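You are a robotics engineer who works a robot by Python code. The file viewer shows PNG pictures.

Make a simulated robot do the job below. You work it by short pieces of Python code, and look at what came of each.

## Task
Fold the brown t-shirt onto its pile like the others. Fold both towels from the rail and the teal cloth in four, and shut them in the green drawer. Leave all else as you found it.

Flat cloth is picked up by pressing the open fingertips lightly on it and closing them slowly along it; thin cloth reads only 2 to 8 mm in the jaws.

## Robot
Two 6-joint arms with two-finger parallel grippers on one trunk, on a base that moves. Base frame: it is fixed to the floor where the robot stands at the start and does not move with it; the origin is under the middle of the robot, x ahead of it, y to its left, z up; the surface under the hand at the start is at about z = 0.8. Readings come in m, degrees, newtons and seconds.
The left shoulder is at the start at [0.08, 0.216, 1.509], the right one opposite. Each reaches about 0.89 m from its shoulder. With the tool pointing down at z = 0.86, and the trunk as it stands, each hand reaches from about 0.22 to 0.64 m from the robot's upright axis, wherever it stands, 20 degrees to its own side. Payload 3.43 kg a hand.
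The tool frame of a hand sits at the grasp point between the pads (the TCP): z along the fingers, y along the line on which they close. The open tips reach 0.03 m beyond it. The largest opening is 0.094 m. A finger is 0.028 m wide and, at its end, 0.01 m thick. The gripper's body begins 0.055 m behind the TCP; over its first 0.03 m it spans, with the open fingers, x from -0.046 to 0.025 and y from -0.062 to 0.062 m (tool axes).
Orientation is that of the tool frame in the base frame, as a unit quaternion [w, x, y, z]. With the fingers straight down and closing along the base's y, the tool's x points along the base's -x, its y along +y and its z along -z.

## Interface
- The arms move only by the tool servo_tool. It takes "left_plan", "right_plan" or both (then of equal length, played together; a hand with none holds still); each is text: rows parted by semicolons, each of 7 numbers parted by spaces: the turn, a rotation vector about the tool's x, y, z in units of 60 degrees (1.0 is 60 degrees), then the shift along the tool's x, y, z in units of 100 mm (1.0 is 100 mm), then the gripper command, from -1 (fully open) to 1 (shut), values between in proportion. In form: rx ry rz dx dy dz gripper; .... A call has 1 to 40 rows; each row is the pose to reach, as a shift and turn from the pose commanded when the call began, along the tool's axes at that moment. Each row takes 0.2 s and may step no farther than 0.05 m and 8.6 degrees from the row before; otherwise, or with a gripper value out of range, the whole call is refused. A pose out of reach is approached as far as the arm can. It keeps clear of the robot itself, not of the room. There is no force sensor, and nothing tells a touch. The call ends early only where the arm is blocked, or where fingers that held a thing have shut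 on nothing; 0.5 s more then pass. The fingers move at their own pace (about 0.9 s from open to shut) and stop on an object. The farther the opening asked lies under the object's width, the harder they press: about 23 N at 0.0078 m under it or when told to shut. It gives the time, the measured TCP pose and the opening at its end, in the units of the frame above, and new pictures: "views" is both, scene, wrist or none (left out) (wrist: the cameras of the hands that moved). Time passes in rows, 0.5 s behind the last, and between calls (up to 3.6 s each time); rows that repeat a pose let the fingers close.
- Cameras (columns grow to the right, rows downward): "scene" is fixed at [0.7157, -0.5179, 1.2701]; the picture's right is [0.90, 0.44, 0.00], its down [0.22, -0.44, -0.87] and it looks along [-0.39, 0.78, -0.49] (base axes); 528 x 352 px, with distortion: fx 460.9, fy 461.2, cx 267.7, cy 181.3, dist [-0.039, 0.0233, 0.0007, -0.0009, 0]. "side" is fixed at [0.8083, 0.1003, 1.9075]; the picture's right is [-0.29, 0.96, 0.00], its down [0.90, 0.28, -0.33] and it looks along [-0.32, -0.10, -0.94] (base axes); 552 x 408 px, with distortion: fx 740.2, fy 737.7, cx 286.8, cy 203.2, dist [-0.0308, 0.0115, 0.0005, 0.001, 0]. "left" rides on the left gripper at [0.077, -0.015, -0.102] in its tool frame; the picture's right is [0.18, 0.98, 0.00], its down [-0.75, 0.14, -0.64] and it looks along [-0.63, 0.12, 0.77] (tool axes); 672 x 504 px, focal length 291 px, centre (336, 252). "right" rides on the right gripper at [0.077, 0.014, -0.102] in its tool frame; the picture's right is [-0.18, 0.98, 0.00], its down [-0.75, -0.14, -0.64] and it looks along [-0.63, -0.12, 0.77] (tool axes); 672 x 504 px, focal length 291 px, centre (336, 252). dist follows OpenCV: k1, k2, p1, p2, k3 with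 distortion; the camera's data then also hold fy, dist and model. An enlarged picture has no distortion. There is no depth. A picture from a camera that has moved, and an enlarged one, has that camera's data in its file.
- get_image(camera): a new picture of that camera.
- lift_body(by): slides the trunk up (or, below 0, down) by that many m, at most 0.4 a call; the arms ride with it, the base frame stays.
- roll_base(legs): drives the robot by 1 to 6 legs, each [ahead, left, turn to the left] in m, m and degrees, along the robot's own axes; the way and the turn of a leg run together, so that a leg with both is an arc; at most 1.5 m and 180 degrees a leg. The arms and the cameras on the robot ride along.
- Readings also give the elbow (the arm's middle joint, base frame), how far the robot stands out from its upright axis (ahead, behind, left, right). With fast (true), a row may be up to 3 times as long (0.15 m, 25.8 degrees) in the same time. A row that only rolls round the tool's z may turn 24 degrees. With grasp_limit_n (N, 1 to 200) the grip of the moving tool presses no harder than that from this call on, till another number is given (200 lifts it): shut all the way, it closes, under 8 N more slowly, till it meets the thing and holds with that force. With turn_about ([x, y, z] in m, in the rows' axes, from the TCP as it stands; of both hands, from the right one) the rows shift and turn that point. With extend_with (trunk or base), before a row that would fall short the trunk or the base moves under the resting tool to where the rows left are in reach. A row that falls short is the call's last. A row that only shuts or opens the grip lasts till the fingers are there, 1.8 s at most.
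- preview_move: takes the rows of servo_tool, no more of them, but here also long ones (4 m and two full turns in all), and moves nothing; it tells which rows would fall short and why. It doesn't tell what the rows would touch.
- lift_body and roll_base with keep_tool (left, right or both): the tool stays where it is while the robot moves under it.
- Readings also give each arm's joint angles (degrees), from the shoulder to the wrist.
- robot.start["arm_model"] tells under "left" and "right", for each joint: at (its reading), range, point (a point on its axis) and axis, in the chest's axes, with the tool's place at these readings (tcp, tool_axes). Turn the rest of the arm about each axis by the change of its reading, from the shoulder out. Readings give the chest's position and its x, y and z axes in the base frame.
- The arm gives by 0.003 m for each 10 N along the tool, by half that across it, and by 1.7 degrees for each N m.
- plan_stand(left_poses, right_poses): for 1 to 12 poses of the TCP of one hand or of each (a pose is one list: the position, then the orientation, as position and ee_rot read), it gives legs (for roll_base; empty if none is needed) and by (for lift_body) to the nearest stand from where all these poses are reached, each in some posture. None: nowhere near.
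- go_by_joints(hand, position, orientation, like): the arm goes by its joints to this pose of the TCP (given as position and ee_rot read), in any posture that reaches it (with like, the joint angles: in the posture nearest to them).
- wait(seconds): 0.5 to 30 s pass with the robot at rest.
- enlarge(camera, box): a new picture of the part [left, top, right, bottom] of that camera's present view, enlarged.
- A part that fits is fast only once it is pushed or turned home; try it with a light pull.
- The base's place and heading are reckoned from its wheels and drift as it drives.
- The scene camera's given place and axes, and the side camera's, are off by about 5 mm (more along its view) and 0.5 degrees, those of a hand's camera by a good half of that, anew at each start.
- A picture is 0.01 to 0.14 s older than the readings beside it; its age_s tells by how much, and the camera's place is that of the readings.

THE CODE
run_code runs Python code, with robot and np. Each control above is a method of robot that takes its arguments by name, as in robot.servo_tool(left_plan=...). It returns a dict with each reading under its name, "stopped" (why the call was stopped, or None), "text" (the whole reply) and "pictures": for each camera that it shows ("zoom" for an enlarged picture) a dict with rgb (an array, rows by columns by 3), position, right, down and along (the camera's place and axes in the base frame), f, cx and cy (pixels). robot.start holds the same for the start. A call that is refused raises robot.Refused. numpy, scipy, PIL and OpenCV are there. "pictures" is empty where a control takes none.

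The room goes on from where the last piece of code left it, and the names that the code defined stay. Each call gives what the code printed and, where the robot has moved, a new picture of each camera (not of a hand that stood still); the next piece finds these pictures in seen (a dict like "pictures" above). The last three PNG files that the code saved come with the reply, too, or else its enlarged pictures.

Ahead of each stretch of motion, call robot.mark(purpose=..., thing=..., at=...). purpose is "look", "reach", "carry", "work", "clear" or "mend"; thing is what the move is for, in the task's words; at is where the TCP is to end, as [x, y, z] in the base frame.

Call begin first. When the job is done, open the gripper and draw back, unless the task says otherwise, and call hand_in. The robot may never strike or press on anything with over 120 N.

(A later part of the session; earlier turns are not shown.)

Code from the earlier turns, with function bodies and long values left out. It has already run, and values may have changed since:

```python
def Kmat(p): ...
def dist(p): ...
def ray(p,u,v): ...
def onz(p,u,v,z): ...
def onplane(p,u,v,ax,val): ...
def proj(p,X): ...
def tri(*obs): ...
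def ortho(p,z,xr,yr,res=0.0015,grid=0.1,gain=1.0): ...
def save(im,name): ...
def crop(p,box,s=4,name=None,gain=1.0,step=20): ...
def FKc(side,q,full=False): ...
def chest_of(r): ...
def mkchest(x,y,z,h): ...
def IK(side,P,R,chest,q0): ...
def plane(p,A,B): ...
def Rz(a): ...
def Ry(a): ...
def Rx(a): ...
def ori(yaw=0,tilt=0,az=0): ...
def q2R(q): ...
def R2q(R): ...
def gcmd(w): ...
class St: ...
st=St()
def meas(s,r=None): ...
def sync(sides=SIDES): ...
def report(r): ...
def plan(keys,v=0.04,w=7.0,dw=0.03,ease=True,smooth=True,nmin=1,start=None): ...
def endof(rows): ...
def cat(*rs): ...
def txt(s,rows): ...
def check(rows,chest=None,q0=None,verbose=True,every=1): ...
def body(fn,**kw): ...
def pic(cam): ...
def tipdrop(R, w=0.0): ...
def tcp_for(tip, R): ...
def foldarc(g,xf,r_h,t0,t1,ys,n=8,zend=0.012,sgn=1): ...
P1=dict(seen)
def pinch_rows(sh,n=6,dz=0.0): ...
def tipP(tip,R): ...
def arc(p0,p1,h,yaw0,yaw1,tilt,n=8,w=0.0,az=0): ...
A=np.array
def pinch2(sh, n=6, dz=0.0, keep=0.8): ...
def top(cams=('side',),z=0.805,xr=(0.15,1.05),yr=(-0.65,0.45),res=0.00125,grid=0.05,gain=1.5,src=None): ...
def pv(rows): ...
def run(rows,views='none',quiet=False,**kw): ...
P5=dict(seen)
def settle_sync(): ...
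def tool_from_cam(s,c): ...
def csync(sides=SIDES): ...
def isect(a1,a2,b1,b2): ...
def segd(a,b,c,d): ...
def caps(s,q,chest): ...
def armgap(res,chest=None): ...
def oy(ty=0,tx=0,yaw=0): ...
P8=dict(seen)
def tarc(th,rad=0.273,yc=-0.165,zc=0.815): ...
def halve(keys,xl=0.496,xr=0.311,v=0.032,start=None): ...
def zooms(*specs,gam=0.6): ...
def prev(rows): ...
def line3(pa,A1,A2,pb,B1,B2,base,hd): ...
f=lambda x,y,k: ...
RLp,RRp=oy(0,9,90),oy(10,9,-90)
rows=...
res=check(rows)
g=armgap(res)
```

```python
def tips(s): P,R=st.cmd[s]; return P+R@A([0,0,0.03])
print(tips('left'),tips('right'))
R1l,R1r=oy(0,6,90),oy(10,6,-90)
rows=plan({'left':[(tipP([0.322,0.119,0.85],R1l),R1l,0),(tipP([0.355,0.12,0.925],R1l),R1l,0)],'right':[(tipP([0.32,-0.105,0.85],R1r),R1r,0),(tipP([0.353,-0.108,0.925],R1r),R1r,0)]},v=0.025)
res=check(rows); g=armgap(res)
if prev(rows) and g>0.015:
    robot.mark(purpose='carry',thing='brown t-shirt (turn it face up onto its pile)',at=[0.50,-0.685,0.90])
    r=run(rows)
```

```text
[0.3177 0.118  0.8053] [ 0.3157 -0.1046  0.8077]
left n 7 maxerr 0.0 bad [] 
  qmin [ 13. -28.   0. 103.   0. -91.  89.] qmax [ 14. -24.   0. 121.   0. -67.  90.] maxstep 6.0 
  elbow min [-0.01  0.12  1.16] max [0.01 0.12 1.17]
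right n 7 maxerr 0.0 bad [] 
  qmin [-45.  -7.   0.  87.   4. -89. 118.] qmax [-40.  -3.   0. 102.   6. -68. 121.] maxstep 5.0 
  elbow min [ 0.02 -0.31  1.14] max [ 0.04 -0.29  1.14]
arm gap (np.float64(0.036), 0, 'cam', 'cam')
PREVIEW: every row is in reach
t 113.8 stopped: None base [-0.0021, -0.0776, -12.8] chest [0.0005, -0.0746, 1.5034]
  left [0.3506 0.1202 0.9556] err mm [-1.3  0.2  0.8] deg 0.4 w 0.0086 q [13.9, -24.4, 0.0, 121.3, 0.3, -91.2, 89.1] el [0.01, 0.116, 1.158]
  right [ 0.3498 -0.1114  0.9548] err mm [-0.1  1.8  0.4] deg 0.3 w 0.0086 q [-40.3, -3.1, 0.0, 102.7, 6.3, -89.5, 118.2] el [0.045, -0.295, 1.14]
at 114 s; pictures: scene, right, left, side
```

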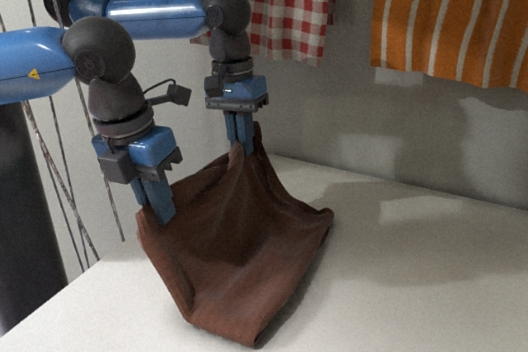

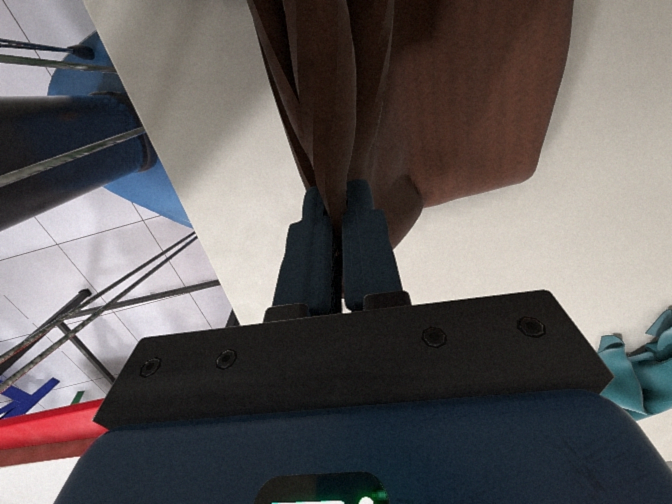

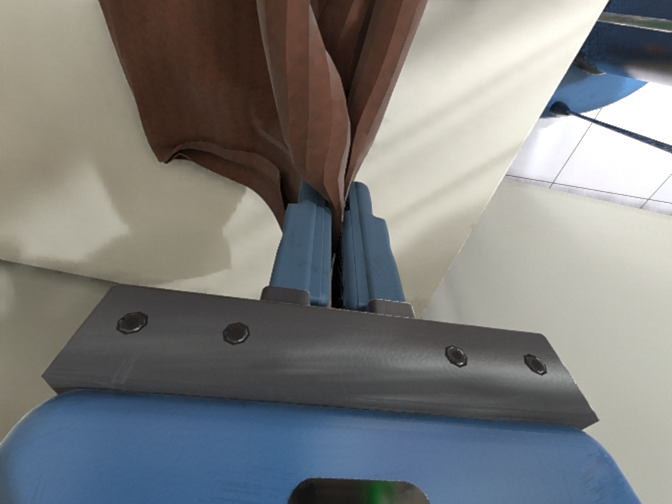

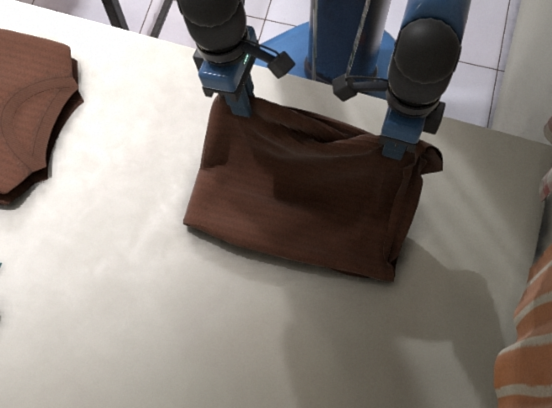

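```python
csync()
R1l,R1r=oy(0,10,90),oy(10,8,-90); R2l,R2r=oy(0,24,90),oy(10,18,-90)
rows=plan({'left':[(tipP([0.405,0.12,1.0],R1l),R1l,0),(tipP([0.44,0.095,1.10],R2l),R2l,0)],'right':[(tipP([0.403,-0.109,1.0],R1r),R1r,0),(tipP([0.44,-0.135,1.10],R2r),R2r,0)]},v=0.03)
res=check(rows); g=armgap(res)
ch=mkchest(-0.02,-0.225,1.503,-24)
def pair(x,z,tx,yl=-0.463,dy=0.229,tyl=0,tyr=10):
    Rl,Rr_=oy(tyl,tx,90),oy(tyr,tx,-90)
    return (tipP([x,yl,z],Rl),Rl,0),(tipP([x,yl-dy,z],Rr_),Rr_,0)
for k in [(0.31,1.09,12),(0.31,1.06,8),(0.40,1.0,5),(0.48,0.92,8),(0.505,0.865,14),(0.55,0.865,26)]:
    l,r_=pair(*k); rs=check({'left':[l],'right':[r_]},ch,q0={'left':[-40,20,0,90,0,-90,120],'right':[10,10,0,90,0,-90,60]},verbose=False)
    print(k,[(rs[s][1].round(1),rs[s][0].round()) for s in rs],end=' '); armgap(rs,ch)
if prev(rows) and g>0.015: r=run(rows)
```

```text
csync left [-0.   0.6  0.5]
csync right [-0.1  0.3  0. ]
left n 8 maxerr 0.0 bad [] 
  qmin [   7.  -23.    0.  122.   -3. -105.   89.] qmax [ 14. -14.   0. 143.   0. -93.  95.] maxstep 4.0 
  elbow min [0.02 0.12 1.14] max [0.08 0.12 1.16]
right n 8 maxerr 0.0 bad [] 
  qmin [ -40.   -2.    0.  103.    3. -108.  114.] qmax [-34.   8.   0. 120.   6. -91. 118.] maxstep 4.0 
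  elbow min [ 0.05 -0.29  1.14] max [ 0.11 -0.27  1.15]
arm gap (np.float64(0.041), 0, 'cam', 'cam')
(0.31, 1.09, 12) [(array([25.5]), array([[ -49.,   15.,    0.,  108.,  -13., -115.,  156.]])), (array([29.9]), array([[  19.,   12.,    0.,  111.,   18., -115.,   57.]]))] arm gap (np.float64(0.038), 0, 'cam', 'cam')
(0.31, 1.06, 8) [(array([10.8]), array([[ -47.,   15.,    0.,  104.,   -8., -115.,  157.]])), (array([21.5]), array([[  18.,   13.,    0.,  105.,   15., -115.,   56.]]))] arm gap (np.float64(0.039), 0, 'cam', 'cam')
(0.4, 1.0, 5) [(array([0.]), array([[ -35.,   19.,    0.,   88.,   -4., -105.,  148.]])), (array([0.]), array([[  10.,   24.,    0.,   80.,   11., -105.,   60.]]))] arm gap (np.float64(0.042), 0, 'cam', 'cam')
(0.48, 0.92, 8) [(array([0.]), array([[-29.,  25.,   0.,  64.,  -6., -85., 143.]])), (array([0.]), array([[  6.,  37.,   0.,  43.,  13., -79.,  58.]]))] arm gap (np.float64(0.042), 0, 'cam', 'cam')
(0.505, 0.865, 14) [(array([0.]), array([[-29.,  29.,   0.,  48., -12., -68., 146.]])), (array([8.7]), array([[  6.,  47.,   0.,  12.,  19., -53.,  51.]]))] arm gap (np.float64(0.038), 0, 'cam', 'cam')
(0.55, 0.865, 26) [(array([0.]), array([[-29.,  30.,   0.,  42., -24., -58., 153.]])), (array([16.4]), array([[  5.,  46.,   0.,  12.,  30., -43.,  43.]]))] arm gap (np.float64(0.035), 0, 'cam', 'cam')
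PREVIEW: every row is in reach
t 116.8 stopped: None base [-0.0021, -0.0776, -12.8] chest [0.0003, -0.0748, 1.5034]
  left [0.4268 0.0939 1.1266] err mm [-1.  -1.1 -0.8] deg 0.4 w 0.0086 q [6.6, -13.8, 0.0, 142.9, -2.7, -105.5, 95.1] el [0.076, 0.123, 1.143]
  right [ 0.4297 -0.1385  1.1293] err mm [-1.   1.5  1.2] deg 0.3 w 0.0085 q [-34.2, 8.5, 0.0, 120.5, 2.3, -108.5, 114.1] el [0.114, -0.27, 1.151]
at 117 s; pictures: scene, right, left, side
```

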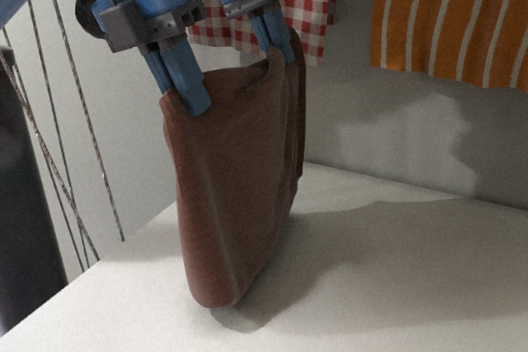

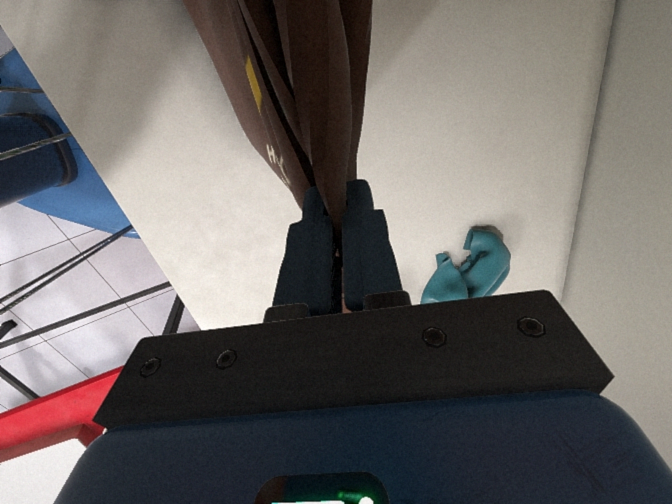

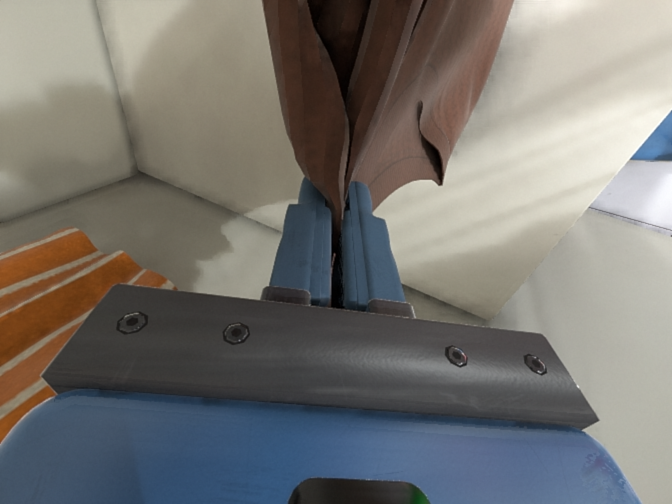

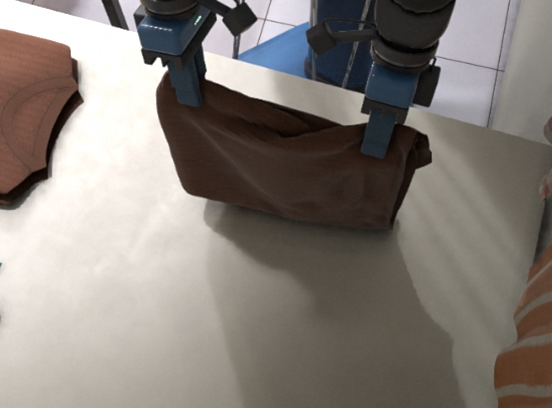

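```python
P11=dict(seen)
print('fold low',tri((P11['scene'],213,307),(P11['side'],190,194)))
print('hem low',tri((P11['scene'],290,215),(P11['side'],392,228)))
a,b,c=zooms(('scene',[130,20,370,340]),('side',[140,50,450,260]),('left',[240,0,540,225]))
for z in (0.87,0.9,0.95): print(z,onz(P11['left'],442,185,z),onz(P11['left'],421,102,z))
```

```text
fold low (array([ 0.4699, -0.1594,  0.8447]), [0.0081, 0.0081])
hem low (array([0.4262, 0.1556, 0.7915]), [0.0044, 0.0044])
0.87 [0.3861 0.1543 0.87  ] [0.4423 0.0768 0.87  ]
0.9 [0.3873 0.1427 0.9   ] [0.4387 0.0718 0.9   ]
0.95 [0.3892 0.1234 0.95  ] [0.4327 0.0634 0.95  ]
at 118 s; pictures: z0.png, z1.png, z2.png
```

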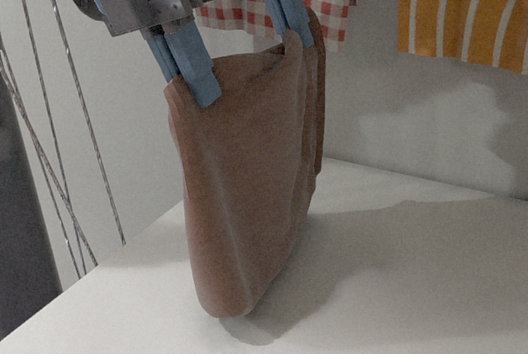

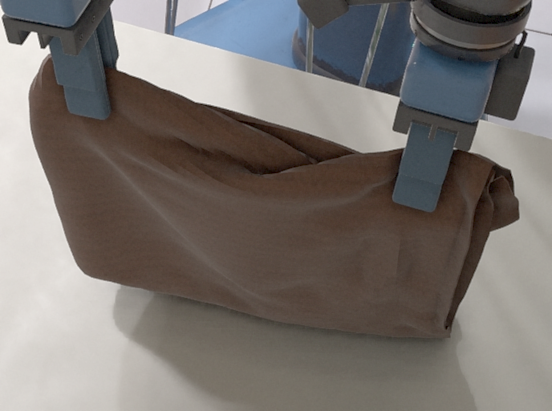

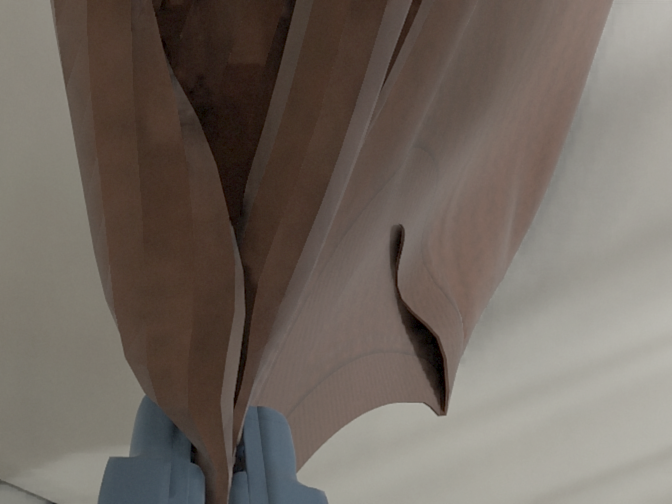

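```python
def leg_to(x,y,h):
    c,C=chest_of(st.last); h0=np.degrees(np.arctan2(C[1,0],C[0,0])); d=Rz(-h0)@A([x-c[0],y-c[1],0]); return [float(d[0]),float(d[1]),float(h-h0)]
ch=mkchest(-0.02,-0.225,1.503,-21); ch2=mkchest(-0.02,-0.225,1.448,-21)
for cc,k in [(ch,(0.28,1.13,30)),(ch2,(0.28,1.075,30)),(ch2,(0.40,1.0,14)),(ch2,(0.48,0.92,5)),(ch2,(0.505,0.865,5)),(ch2,(0.55,0.865,16))]:
    l,r_=pair(*k); rs=check({'left':[l],'right':[r_]},cc,q0={'left':[-40,20,0,90,0,-90,120],'right':[10,10,0,90,0,-90,60]},verbose=False)
    print(k,[(rs[s][1].round(1),rs[s][0].round()) for s in rs],end=' '); armgap(rs,cc)
print(leg_to(-0.02,-0.225,-21))
```

```text
(0.28, 1.13, 30) [(array([23.]), array([[ -64.,   15.,    0.,  111.,  -35., -115.,  157.]])), (array([7.6]), array([[  35.,    4.,    0.,  127.,   34., -115.,   56.]]))] arm gap (np.float64(0.04), 0, 'cam', 'cam')
(0.28, 1.075, 30) [(array([23.]), array([[ -64.,   15.,    0.,  111.,  -35., -115.,  157.]])), (array([7.6]), array([[  35.,    4.,    0.,  127.,   34., -115.,   56.]]))] arm gap (np.float64(0.04), 0, 'cam', 'cam')
(0.4, 1.0, 14) [(array([0.]), array([[ -42.,   20.,    0.,   96.,  -13., -109.,  148.]])), (array([0.]), array([[  16.,   20.,    0.,   96.,   17., -110.,   61.]]))] arm gap (np.float64(0.041), 0, 'cam', 'cam')
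(0.48, 0.92, 5) [(array([0.]), array([[-30.,  29.,   0.,  69.,  -4., -95., 141.]])), (array([0.]), array([[  9.,  35.,   0.,  58.,  11., -93.,  61.]]))] arm gap (np.float64(0.042), 0, 'cam', 'cam')
(0.505, 0.865, 5) [(array([0.]), array([[-28.,  33.,   0.,  52.,  -4., -82., 140.]])), (array([0.]), array([[  8.,  45.,   0.,  28.,  12., -74.,  59.]]))] arm gap (np.float64(0.042), 0, 'cam', 'cam')
(0.55, 0.865, 16) [(array([0.]), array([[-28.,  34.,   0.,  49., -13., -73., 142.]])), (array([0.]), array([[  8.,  48.,   0.,  22.,  19., -61.,  55.]]))] arm gap (np.float64(0.041), 0, 'cam', 'cam')
[0.013783342790303984, -0.15093756809199282, -8.085261244339012]
at 118 s; pictures: none, as the robot has not moved
```

```python
for x,z in [(0.285,1.12),(0.30,1.105)]:
  for s,yw,y,q0,tys in [('left',90,-0.463,[-40,20,0,90,0,-90,120],(0,-8,-16,-24)),('right',-90,-0.692,[10,10,0,90,0,-90,60],(10,2,-6,-14))]:
    for ty in tys:
        out=[]
        for tx in (8,16,24,32):
            R=oy(ty,tx,yw); q,e=IK(s,tipP([x,y,z],R),R,ch,q0); out.append((tx,round(e),int(q[0]),int(q[5])))
        print(x,s,ty,out)
```

```text
0.285 left 0 [(8, 53, -52, -114), (16, 41, -56, -114), (24, 27, -60, -114), (32, 12, -64, -114)]
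0.285 left -8 [(8, 27, -51, -114), (16, 16, -55, -114), (24, 3, -60, -114), (32, 0, -64, -112)]
0.285 left -16 [(8, 0, -49, -114), (16, 0, -54, -112), (24, 0, -59, -108), (32, 0, -64, -105)]
0.285 left -24 [(8, 0, -48, -106), (16, 0, -53, -103), (24, 0, -58, -100), (32, 0, -64, -98)]
0.285 right 10 [(8, 71, 23, -114), (16, 46, 27, -114), (24, 20, 30, -114), (32, 0, 35, -113)]
0.285 right 2 [(8, 55, 20, -114), (16, 31, 23, -114), (24, 5, 27, -114), (32, 0, 32, -109)]
0.285 right -6 [(8, 38, 16, -114), (16, 13, 20, -114), (24, 0, 24, -111), (32, 0, 28, -103)]
0.285 right -14 [(8, 19, 12, -114), (16, 0, 15, -113), (24, 0, 20, -105), (32, 0, 24, -97)]
0.3 left 0 [(8, 40, -50, -114), (16, 28, -54, -114), (24, 13, -58, -114), (32, 0, -62, -114)]
0.3 left -8 [(8, 15, -49, -114), (16, 3, -53, -114), (24, 0, -58, -112), (32, 0, -62, -109)]
0.3 left -16 [(8, 0, -47, -111), (16, 0, -52, -108), (24, 0, -57, -105), (32, 0, -61, -102)]
0.3 left -24 [(8, 0, -45, -103), (16, 0, -51, -100), (24, 0, -56, -97), (32, 0, -61, -94)]
0.3 right 10 [(8, 58, 22, -114), (16, 33, 25, -114), (24, 7, 29, -114), (32, 0, 32, -109)]
0.3 right 2 [(8, 42, 19, -114), (16, 18, 22, -114), (24, 0, 26, -112), (32, 0, 29, -105)]
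0.3 right -6 [(8, 26, 15, -114), (16, 1, 18, -114), (24, 0, 22, -108), (32, 0, 26, -100)]
0.3 right -14 [(8, 7, 10, -114), (16, 0, 14, -110), (24, 0, 18, -102), (32, 0, 22, -93)]
at 118 s; pictures: none, as the robot has not moved
```

```python
r=body('roll_base',legs=[leg_to(-0.02,-0.225,-21)]); print(r['text'][:300])
```

```text
t 119.9 stopped: None base [-0.0292, -0.2218, -20.5] chest [-0.0306, -0.2265, 1.5034]
  left [ 0.4157 -0.1185  1.1272] err mm [0. 0. 0.] deg 0.0 w 0.0086 q [6.6, -13.7, 0.0, 142.9, -2.8, -105.6, 95.2] el [0.073, -0.039, 1.143]
  right [ 0.3861 -0.3487  1.1284] err mm [0. 0. 0.] deg 0.0 w 0.0085 q [-34.3, 8.4, 0.0, 120.3, 2.3, -108.3, 114.1] el [0.055, -0.434, 1.151]
t: 119.9
left_position: [0.4157, -0.1185, 1.1272]
left_ee_rot: [0.136, -0.643, 0.738, -0.154]
left_width: 0.0086
left_joint angles: [6.6, -13.7, 0.0, 142.9, -2.8, -105.6, 95.2]
left_elbow: [0.073, -0.039, 1.143]
right_position: [0.3861, -0.3487, 1.1284]
right_ee_rot: [0.062, 0.751, 0.635, 0.168]
rig
at 120 s; pictures: scene, right, left, side
```

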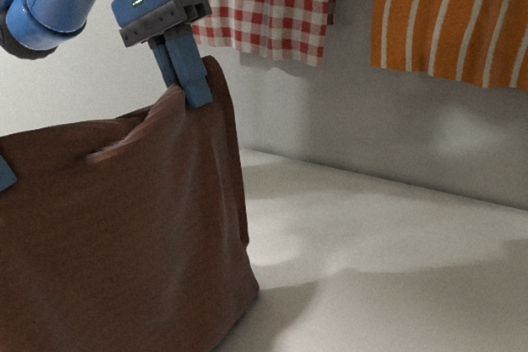

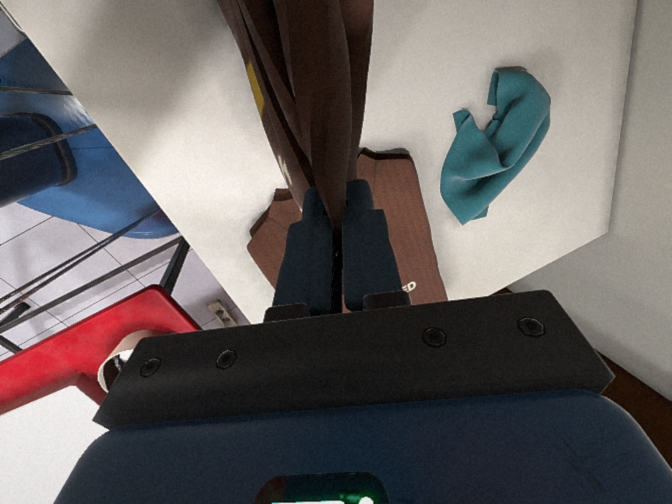

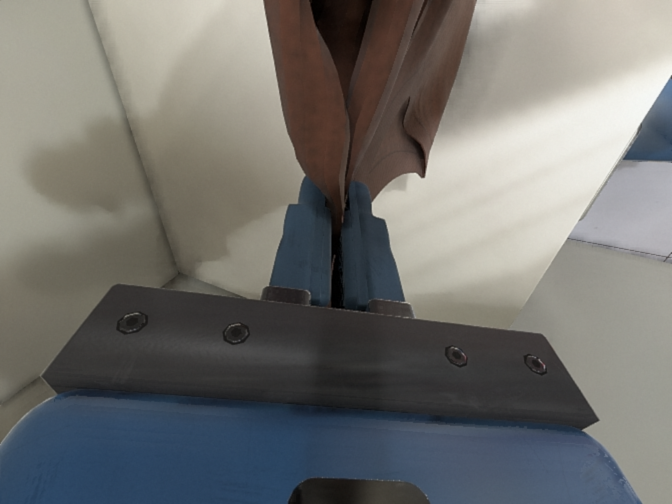

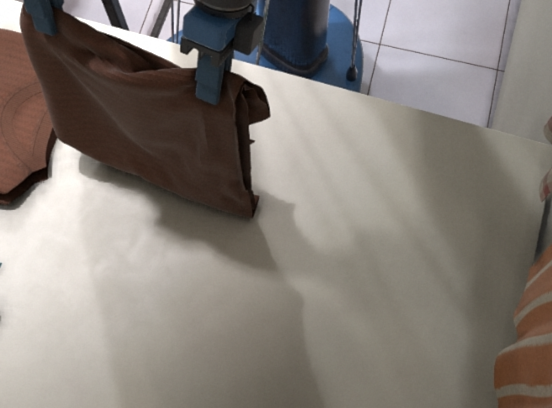

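```python
P12=dict(seen); csync()
print('hem low',tri((P12['scene'],258,289),(P12['side'],253,216)))
print('neck pt',tri((P12['scene'],248,243),(P12['side'],254,141)))
print('pile near corner',onz(P12['right'],247,247,0.832),'far',onz(P12['right'],411,158,0.836),'table corner',onz(P12['right'],608,232,0.8), 'table near edge',onz(P12['right'],50,70,0.8),onz(P12['right'],190,248,0.8))
print('before: table far right corner',onz(P8['right'],217,298,0.8),onz(P8['left'],79,282,0.8),'near right',onz(P1['right'],89,318,0.8))
print('pile far-right corner',tri((P8['right'],122,229),(P5['right'],577,315)) if False else onz(P8['right'],122,229,0.83),onz(P1['right'],140,333,0.83))
save(ortho(P8['right'],0.832,(0.15,0.7),(-0.9,-0.3),res=0.001,grid=0.05,gain=1.2),'o1.png')
save(ortho(P12['right'],0.832,(0.15,0.7),(-0.9,-0.3),res=0.001,grid=0.05,gain=1.2),'o2.png')
```

```text
csync left [ 2.2  2.7 -0.2]
csync right [1.1 0.9 0. ]
hem low (array([ 0.4718, -0.0597,  0.7995]), [0.002, 0.002])
neck pt (array([ 0.4281, -0.072 ,  0.8994]), [0.038, 0.038])
pile near corner [ 0.2874 -0.4487  0.832 ] far [ 0.5643 -0.4352  0.836 ] table corner [ 1.011  -0.8289  0.8   ] table near edge [ 0.2065 -0.1774  0.8   ] [ 0.2078 -0.4225  0.8   ]
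before: table far right corner [ 1.0097 -0.8168  0.8   ] [ 1.0085 -0.8379  0.8   ] near right [ 0.2125 -0.8261  0.8   ]
pile far-right corner [ 0.5663 -0.7528  0.83  ] [ 0.2963 -0.7675  0.83  ]
at 122 s; pictures: o1.png, o2.png
```

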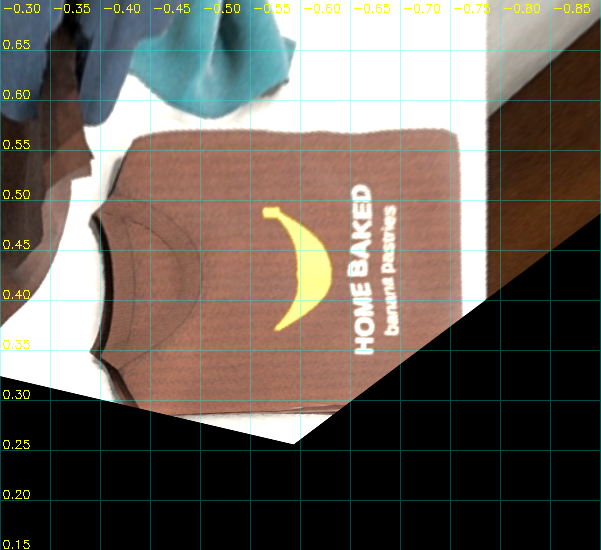

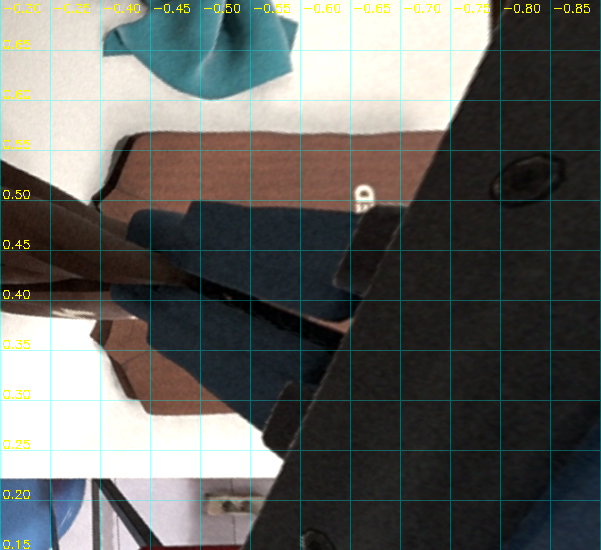

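```python
a,b,c=zooms(('scene',[120,140,330,352]),('side',[150,60,330,240]),('left',[250,0,500,220]),gam=0.5)
```

```text
at 122 s; pictures: z0.png, z1.png, z2.png
```

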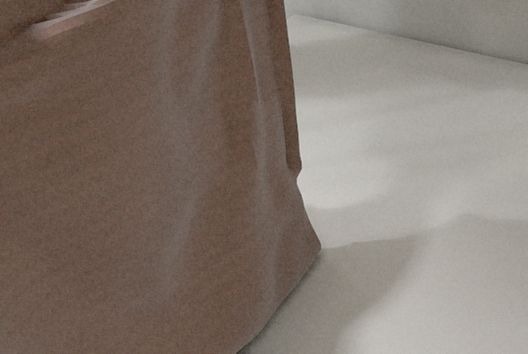

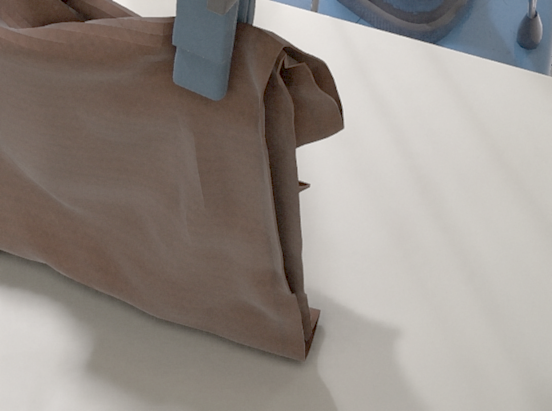

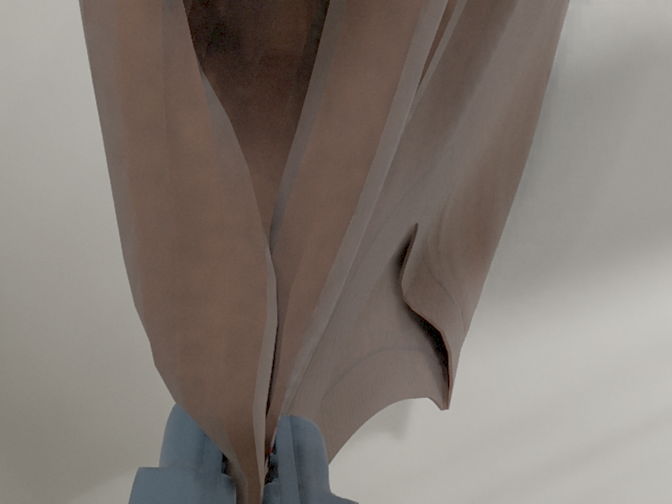

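```python
def pr(x,z,yl,l,r_,dy=0.231):
    Rl,Rr_=oy(l[0],l[1],90),oy(r_[0],r_[1],-90)
    return (tipP([x,yl,z],Rl),Rl,0),(tipP([x,yl-dy,z],Rr_),Rr_,0)
def pplan(ks,**kw): return plan({'left':[k[0] for k in ks],'right':[k[1] for k in ks]},**kw)
C1=pplan([pr(0.46,1.17,-0.17,(-3,36),(8,30)),pr(0.48,1.185,-0.30,(-12,28),(4,30)),pr(0.48,1.175,-0.463,(-16,16),(-4,22))],v=0.032)
C2=pplan([pr(0.44,1.135,-0.463,(-16,12),(-4,20)),pr(0.36,1.115,-0.463,(-16,10),(-4,22)),pr(0.285,1.085,-0.463,(-16,8),(-4,22))],v=0.025,start=endof(C1))
rows=cat(C1,C2); res=check(rows); g=armgap(res); ok=prev(rows)
```

```text
left n 25 maxerr 0.1 bad [] 
  qmin [ -48.  -13.    0.  106.  -14. -115.   96.] qmax [   6.   28.    0.  147.    0. -106.  159.] maxstep 6.0 
  elbow min [ 0.08 -0.21  1.14] max [ 0.25 -0.04  1.2 ]
right n 25 maxerr 0.0 bad [] 
  qmin [ -34.    1.    0.  101.    2. -111.   51.] qmax [  23.   31.    0.  126.   13. -106.  112.] maxstep 5.0 
  elbow min [-0.   -0.56  1.14] max [ 0.16 -0.43  1.21]
arm gap (np.float64(0.042), 0, 'cam', 'cam')
PREVIEW: left hand would fall short: row 3 (row 3: joint 3 at its end (1 is at the shoulder); short by 0.007 m and 1.0 degrees; no clear posture reaches the last pose from here; it does with the base -0.212 m ahead and -0.212 to the left; with extend_with the robot looks for a place from which the rows are in reach)
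at 122 s; pictures: scene, side
```

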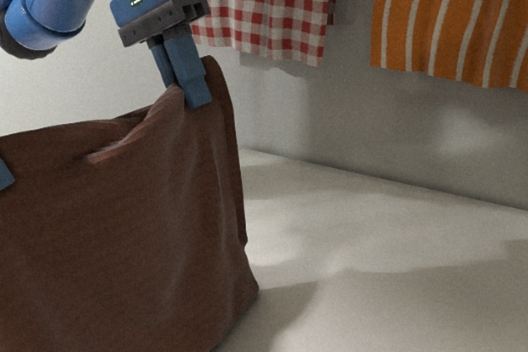

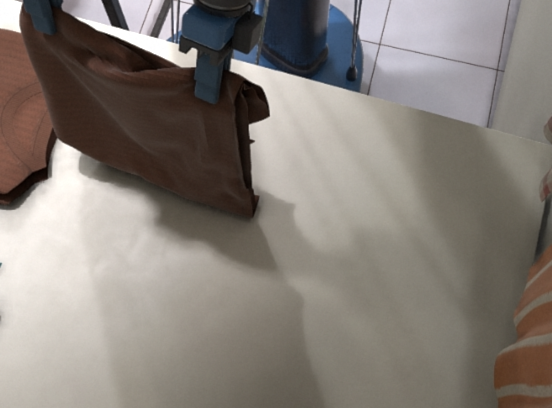

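```python
C1=pplan([pr(0.48,1.155,-0.18,(-3,32),(8,27)),pr(0.49,1.18,-0.31,(-12,27),(4,29)),pr(0.48,1.175,-0.463,(-16,17),(-4,22))],v=0.032)
C2=pplan([pr(0.44,1.135,-0.463,(-16,12),(-4,20)),pr(0.36,1.115,-0.463,(-16,10),(-4,22)),pr(0.285,1.085,-0.463,(-16,8),(-4,22))],v=0.025,start=endof(C1))
rows=cat(C1,C2); res=check(rows); g=armgap(res); ok=prev(rows)
if ok: r=run(C1)
```

```text
left n 25 maxerr 0.0 bad [] 
  qmin [ -48.  -12.    0.  107.  -11. -114.   96.] qmax [   6.   27.    0.  143.    0. -106.  159.] maxstep 5.0 
  elbow min [ 0.08 -0.21  1.14] max [ 0.25 -0.04  1.2 ]
right n 25 maxerr 0.0 bad [] 
  qmin [ -33.    1.    0.  101.    2. -110.   51.] qmax [  23.   31.    0.  126.   13. -106.  112.] maxstep 5.0 
  elbow min [-0.   -0.56  1.14] max [ 0.16 -0.43  1.21]
arm gap (np.float64(0.042), 0, 'cam', 'cam')
PREVIEW: every row is in reach
t 125.1 stopped: None base [-0.0297, -0.2254, -20.6] chest [-0.0295, -0.2233, 1.5034]
  left [ 0.4697 -0.4554  1.203 ] err mm [-1.5 -0.3  0.4] deg 0.2 w 0.0085 q [-29.8, 27.3, 0.0, 106.6, -3.7, -110.9, 141.2] el [0.248, -0.205, 1.198]
  right [ 0.4686 -0.69    1.2025] err mm [-0.2  2.1 -0.2] deg 0.2 w 0.0084 q [6.9, 30.5, 0.0, 100.9, 7.3, -109.7, 65.1] el [0.159, -0.554, 1.21]
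at 125 s; pictures: scene, right, left, side
```

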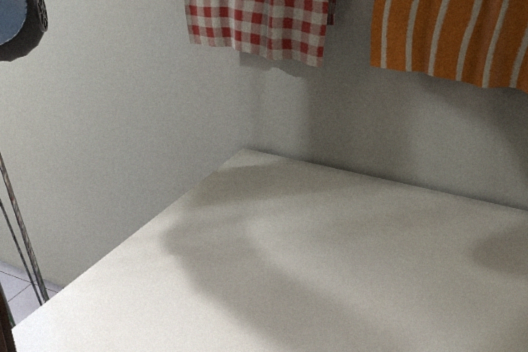

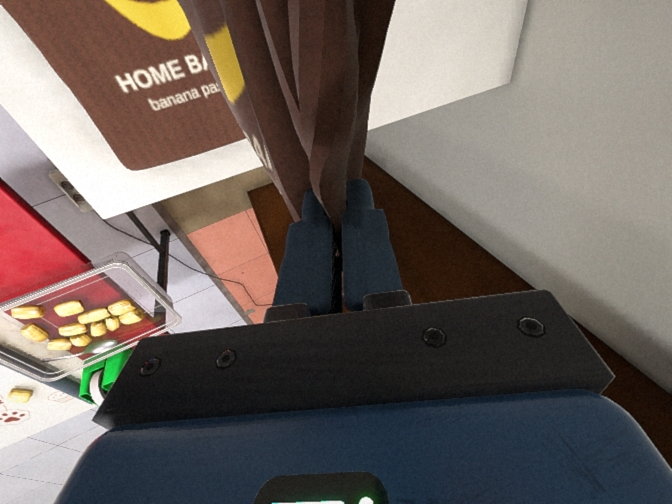

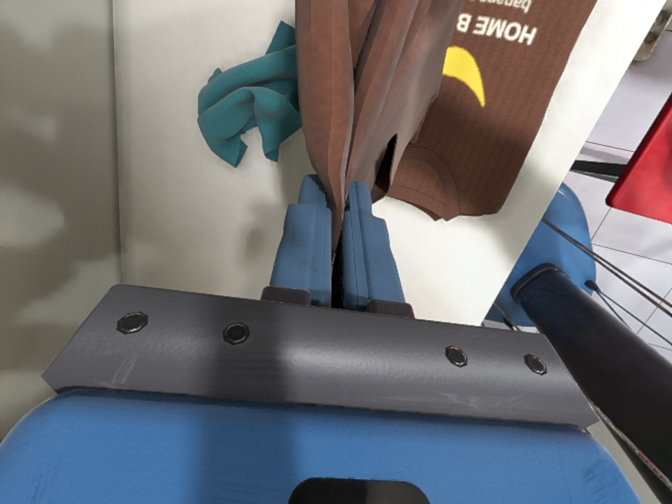

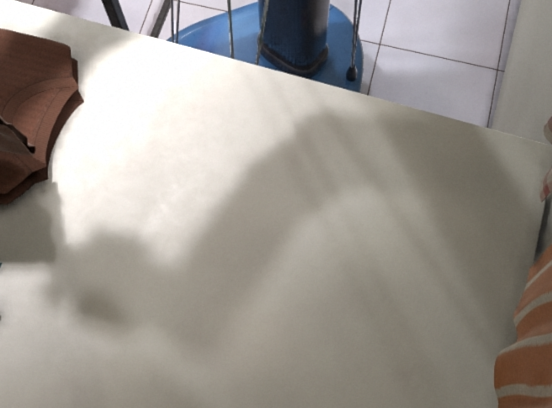

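```python
P13=dict(seen)
a,b=zooms(('side',[0,70,130,220]),('left',[270,40,500,230]),gam=0.55)
for z in (0.85,0.88,0.92): print(z,onz(P13['side'],34,152,z))
print(onz(P13['right'],128,169,0.832),onz(P13['left'],436,220,0.827),onz(P13['left'],497,212,0.832),onz(P13['right'],103,219,0.8),onz(P13['right'],511,82,0.8))
```

```text
0.85 [ 0.4855 -0.4124  0.85  ]
0.88 [ 0.4947 -0.3979  0.88  ]
0.92 [ 0.5069 -0.3785  0.92  ]
[ 0.2962 -0.755   0.832 ] [ 0.3694 -0.4004  0.827 ] [ 0.2898 -0.4419  0.832 ] [ 0.2109 -0.8252  0.8   ] [ 1.0098 -0.8232  0.8   ]
at 126 s; pictures: z0.png, z1.png
```

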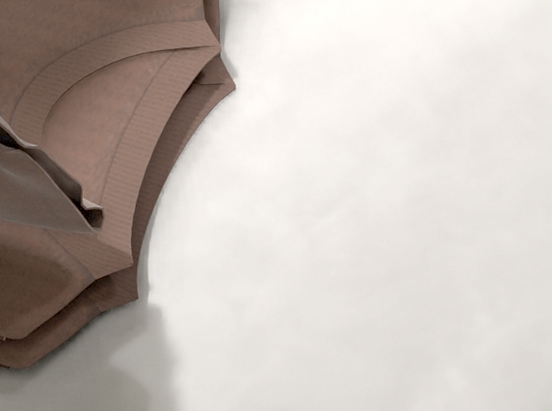

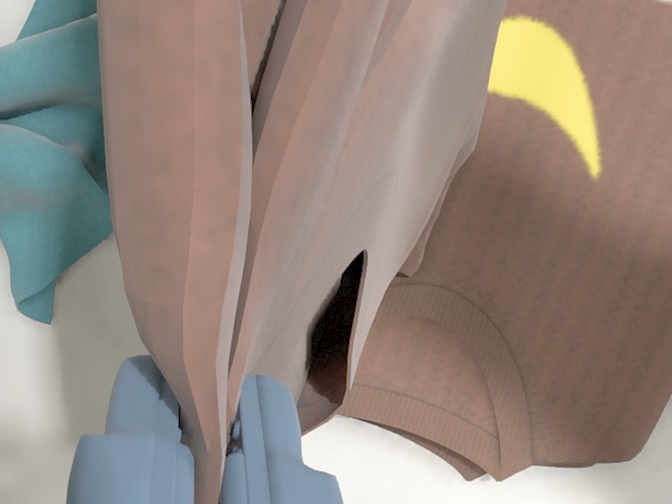

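```python
csync()
C2=pplan([pr(0.44,1.135,-0.465,(-16,12),(-4,20)),pr(0.36,1.115,-0.465,(-16,10),(-4,22)),pr(0.285,1.088,-0.465,(-16,8),(-4,22))],v=0.025)
res=check(C2); g=armgap(res)
if prev(C2): r=run(C2)
```

```text
csync left [-0.2 -0.5  0.4]
csync right [ 0.   0.2 -0.3]
left n 10 maxerr 0.0 bad [] 
  qmin [ -49.   10.    0.  106.   -3. -111.  142.] qmax [ -30.   26.    0.  117.   -0. -109.  160.] maxstep 3.0 
  elbow min [ 0.16 -0.2   1.15] max [ 0.24 -0.14  1.2 ]
right n 10 maxerr 0.0 bad [] 
  qmin [   7.    2.    0.  101.    7. -109.   51.] qmax [  24.   29.    0.  126.   13. -108.   64.] maxstep 4.0 
  elbow min [ 0.   -0.55  1.14] max [ 0.15 -0.49  1.21]
arm gap (np.float64(0.053), 0, 'cam', 'cam')
PREVIEW: every row is in reach
t 128.2 stopped: None base [-0.0297, -0.2255, -20.6] chest [-0.0295, -0.224, 1.5034]
  left [ 0.2792 -0.457   1.1164] err mm [-1.6 -0.2 -0.2] deg 0.1 w 0.0085 q [-48.9, 9.3, 0.0, 117.3, -2.2, -108.7, 159.9] el [0.155, -0.14, 1.152]
  right [ 0.2733 -0.6918  1.1155] err mm [-0.5  2.3 -0.2] deg 0.3 w 0.0084 q [23.7, 1.3, 0.0, 126.1, 13.3, -108.1, 51.1] el [0.0, -0.485, 1.142]
at 128 s; pictures: scene, right, left, side
```

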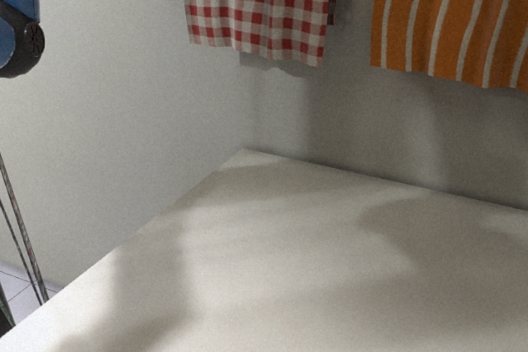

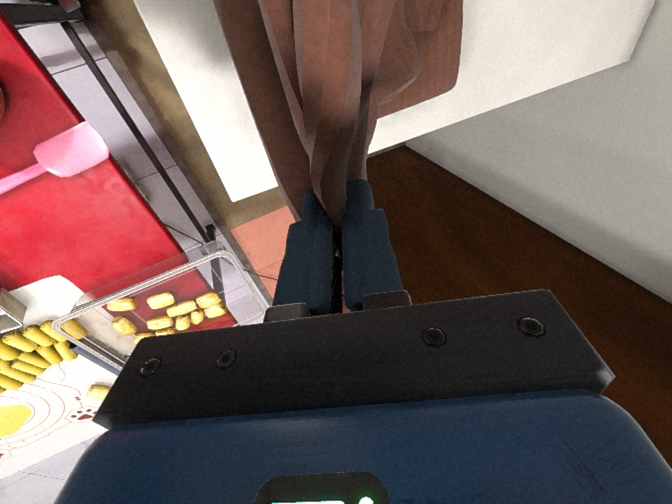

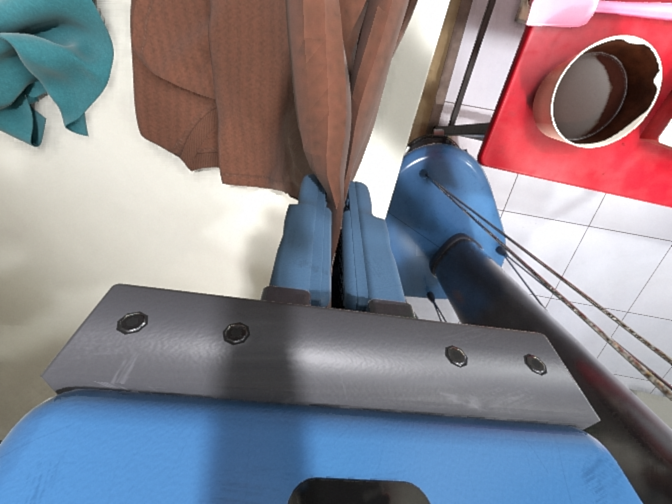

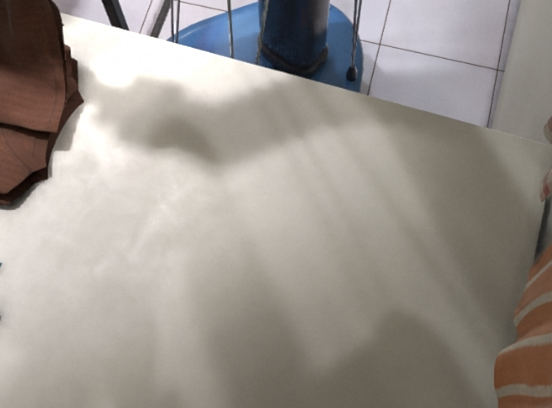

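```python
P14=dict(seen)
a,b,c=zooms(('side',[0,0,130,220]),('left',[110,0,430,240]),('right',[190,0,490,225]),gam=0.7)
print('flap corner',tri((P14['side'],55,133),(P14['left'],222,183)))
for uv in [(222,183),(208,0),(216,100),(290,196)]: print(onz(P14['left'],*uv,0.838))
for uv in [(378,103),(418,70),(405,0)]: print(onz(P14['right'],*uv,0.84))
```

```text
flap corner (array([ 0.4467, -0.3967,  0.8481]), [0.0026, 0.0026])
[ 0.4529 -0.3958  0.838 ]
[ 0.4814 -0.5969  0.838 ]
[ 0.4669 -0.4979  0.838 ]
[ 0.3565 -0.4     0.838 ]
[ 0.4406 -0.7399  0.84  ]
[ 0.5013 -0.7157  0.84  ]
[ 0.4819 -0.6424  0.84  ]
at 130 s; pictures: z0.png, z1.png, z2.png
```

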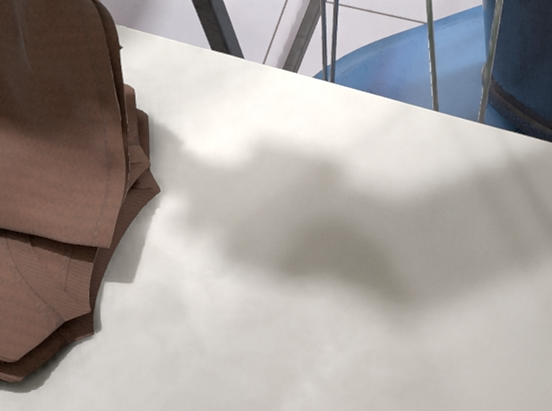

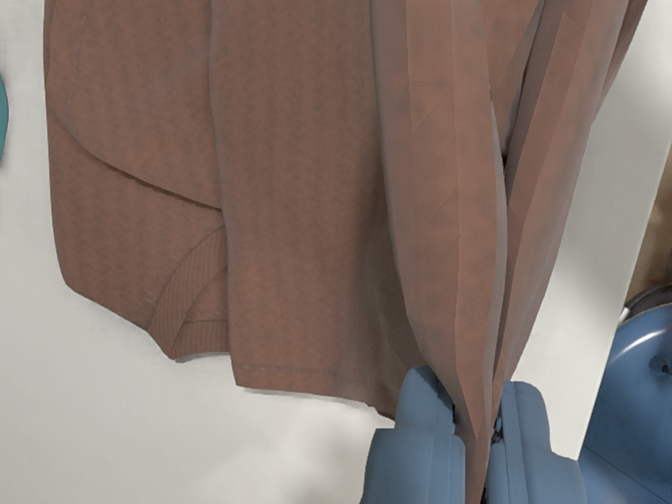

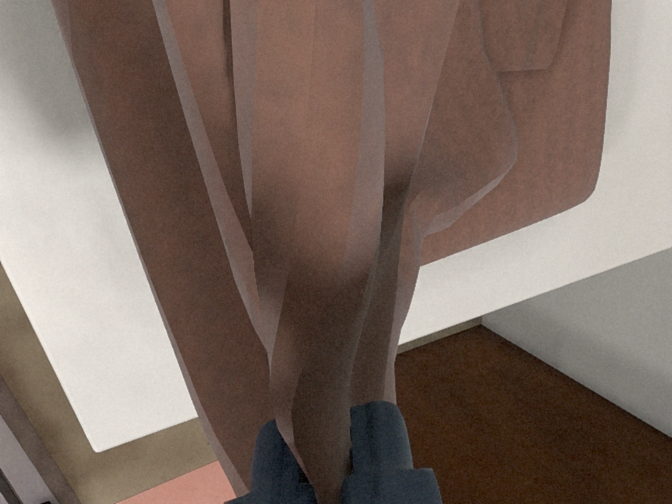

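```python
csync()
Rl,Rr_=oy(-20,6,90),oy(-7,25,-90)
rows=plan({'left':[(tipP([0.268,-0.467,1.122],Rl),Rl,0)],'right':[(tipP([0.255,-0.698,1.122],Rr_),Rr_,0)]},v=0.02)
res=check(rows); g=armgap(res)
if prev(rows): r=run(rows)
```

```text
csync left [ 0.3 -0.2 -0.5]
csync right [0.1 0.7 0.1]
left n 4 maxerr 0.0 bad [] 
  qmin [ -49.   10.    0.  118.   -2. -112.  160.] qmax [ -49.   10.    0.  123.    1. -109.  162.] maxstep 2.0 
  elbow min [ 0.16 -0.14  1.15] max [ 0.16 -0.14  1.15]
right n 4 maxerr 0.0 bad [] 
  qmin [  24.   -1.    0.  127.   13. -111.   48.] qmax [  28.    1.    0.  134.   15. -109.   50.] maxstep 3.0 
  elbow min [-0.01 -0.49  1.14] max [-0.   -0.48  1.14]
arm gap (np.float64(0.062), 0, 'cam', 'cam')
PREVIEW: every row is in reach
t 130.8 stopped: None base [-0.0297, -0.2255, -20.6] chest [-0.0296, -0.2241, 1.5034]
  left [ 0.2633 -0.4568  1.1498] err mm [-1.6 -0.  -0.2] deg 0.4 w 0.0085 q [-49.4, 9.7, 0.0, 123.1, 1.0, -111.7, 162.2] el [0.155, -0.143, 1.153]
  right [ 0.242  -0.6939  1.148 ] err mm [-0.3  0.8 -1. ] deg 0.4 w 0.0084 q [28.6, -0.8, 0.0, 134.4, 15.9, -111.2, 47.7] el [-0.011, -0.478, 1.141]
at 131 s; pictures: scene, right, left, side
```

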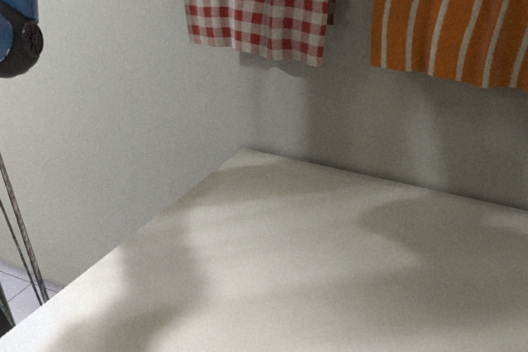

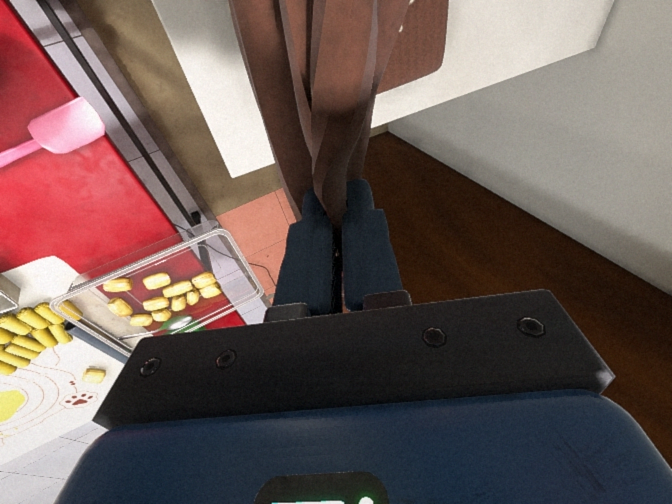

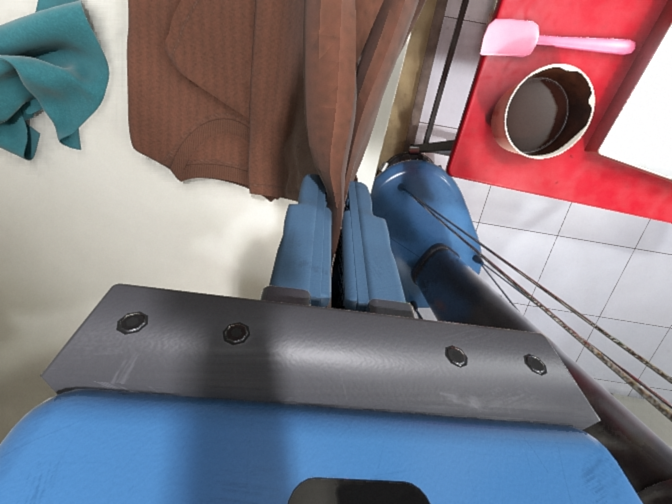

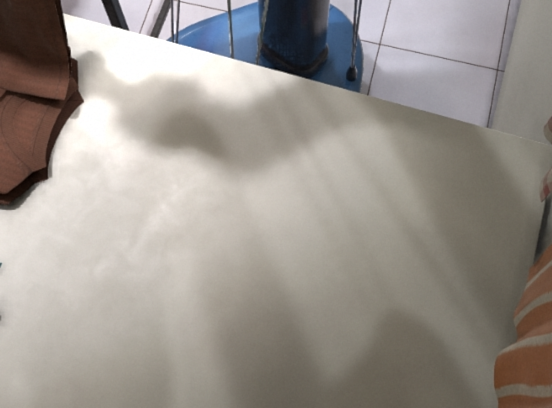

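```python
P15=dict(seen)
print('flap corner',tri((P15['side'],64,100),(P15['left'],250,194)))
for uv in [(250,194),(247,100),(243,0),(166,55),(180,0)]: print(uv,onz(P15['left'],*uv,0.845))
save(ortho(P15['left'],0.84,(0.15,0.7),(-0.85,-0.3),res=0.001,grid=0.05,gain=1.2),'o1.png')
save(ortho(P15['right'],0.84,(0.15,0.7),(-0.85,-0.3),res=0.001,grid=0.05,gain=1.2),'o2.png')
```

```text
flap corner (array([ 0.3888, -0.4055,  0.8489]), [0.0025, 0.0025])
(250, 194) [ 0.3918 -0.4065  0.845 ]
(247, 100) [ 0.4101 -0.5288  0.845 ]
(243, 0) [ 0.4271 -0.6357  0.845 ]
(166, 55) [ 0.5181 -0.5587  0.845 ]
(180, 0) [ 0.5025 -0.6203  0.845 ]
at 131 s; pictures: o1.png, o2.png
```

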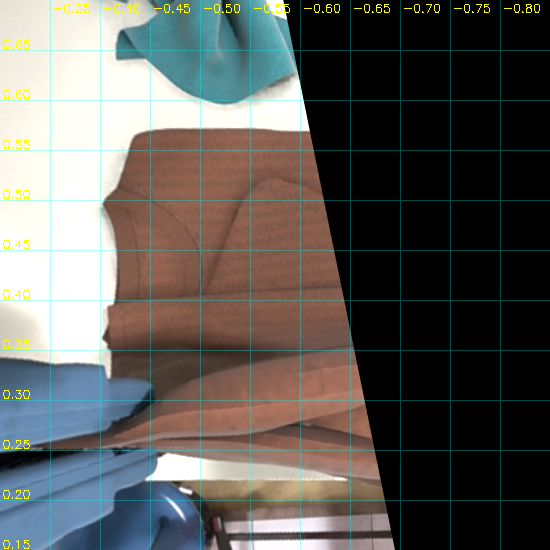

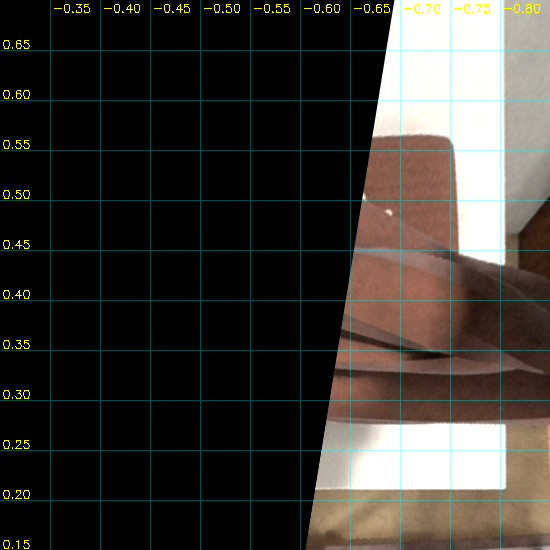

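```python
csync()
Rr_=oy(-9,26,-90)
rows=plan({'right':[(tipP([0.228,-0.698,1.132],Rr_),Rr_,0)]},v=0.02)
res=check(rows); g=armgap(res)
if prev(rows):
    run(rows); r=body('lift_body',by=-0.058)
```

```text
csync left [-0.2  0.6 -0.2]
csync right [-0.8 -0.1 -0.5]
right n 2 maxerr 0.0 bad [] 
  qmin [  30.   -4.    0.  137.   16. -112.   44.] qmax [  32.   -2.    0.  139.   17. -111.   46.] maxstep 2.0 
  elbow min [-0.02 -0.47  1.14] max [-0.02 -0.47  1.14]
arm gap (np.float64(0.083), 0, 'cam', 'cam')
PREVIEW: every row is in reach
t 133.9 stopped: None base [-0.0297, -0.2255, -20.6] chest [-0.0304, -0.2236, 1.5034]
  left [ 0.2623 -0.4566  1.1503] err mm [-2.4 -0.4  0.4] deg 0.1 w 0.0085 q [-49.5, 9.7, 0.0, 123.1, 1.1, -111.7, 162.2] el [0.155, -0.143, 1.153]
  right [ 0.2146 -0.6921  1.1584] err mm [-0.2  1.7 -0.2] deg 0.4 w 0.0085 q [32.4, -3.6, 0.0, 139.2, 17.0, -112.1, 44.3] el [-0.024, -0.465, 1.14]
t 135.4 stopped: None base [-0.0296, -0.2255, -20.6] chest [-0.0294, -0.2243, 1.4453]
  left [ 0.2634 -0.4574  1.0923] err mm [0. 0. 0.] deg 0.0 w 0.0085 q [-49.4, 9.8, 0.0, 123.1, 1.1, -111.8, 162.2] el [0.155, -0.143, 1.095]
  right [ 0.2152 -0.6931  1.1006] err mm [0. 0. 0.] deg 0.0 w 0.0084 q [32.4, -3.4, 0.0, 139.2, 17.0, -112.3, 44.3] el [-0.023, -0.466, 1.082]
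at 136 s; pictures: scene, right, left, side
```

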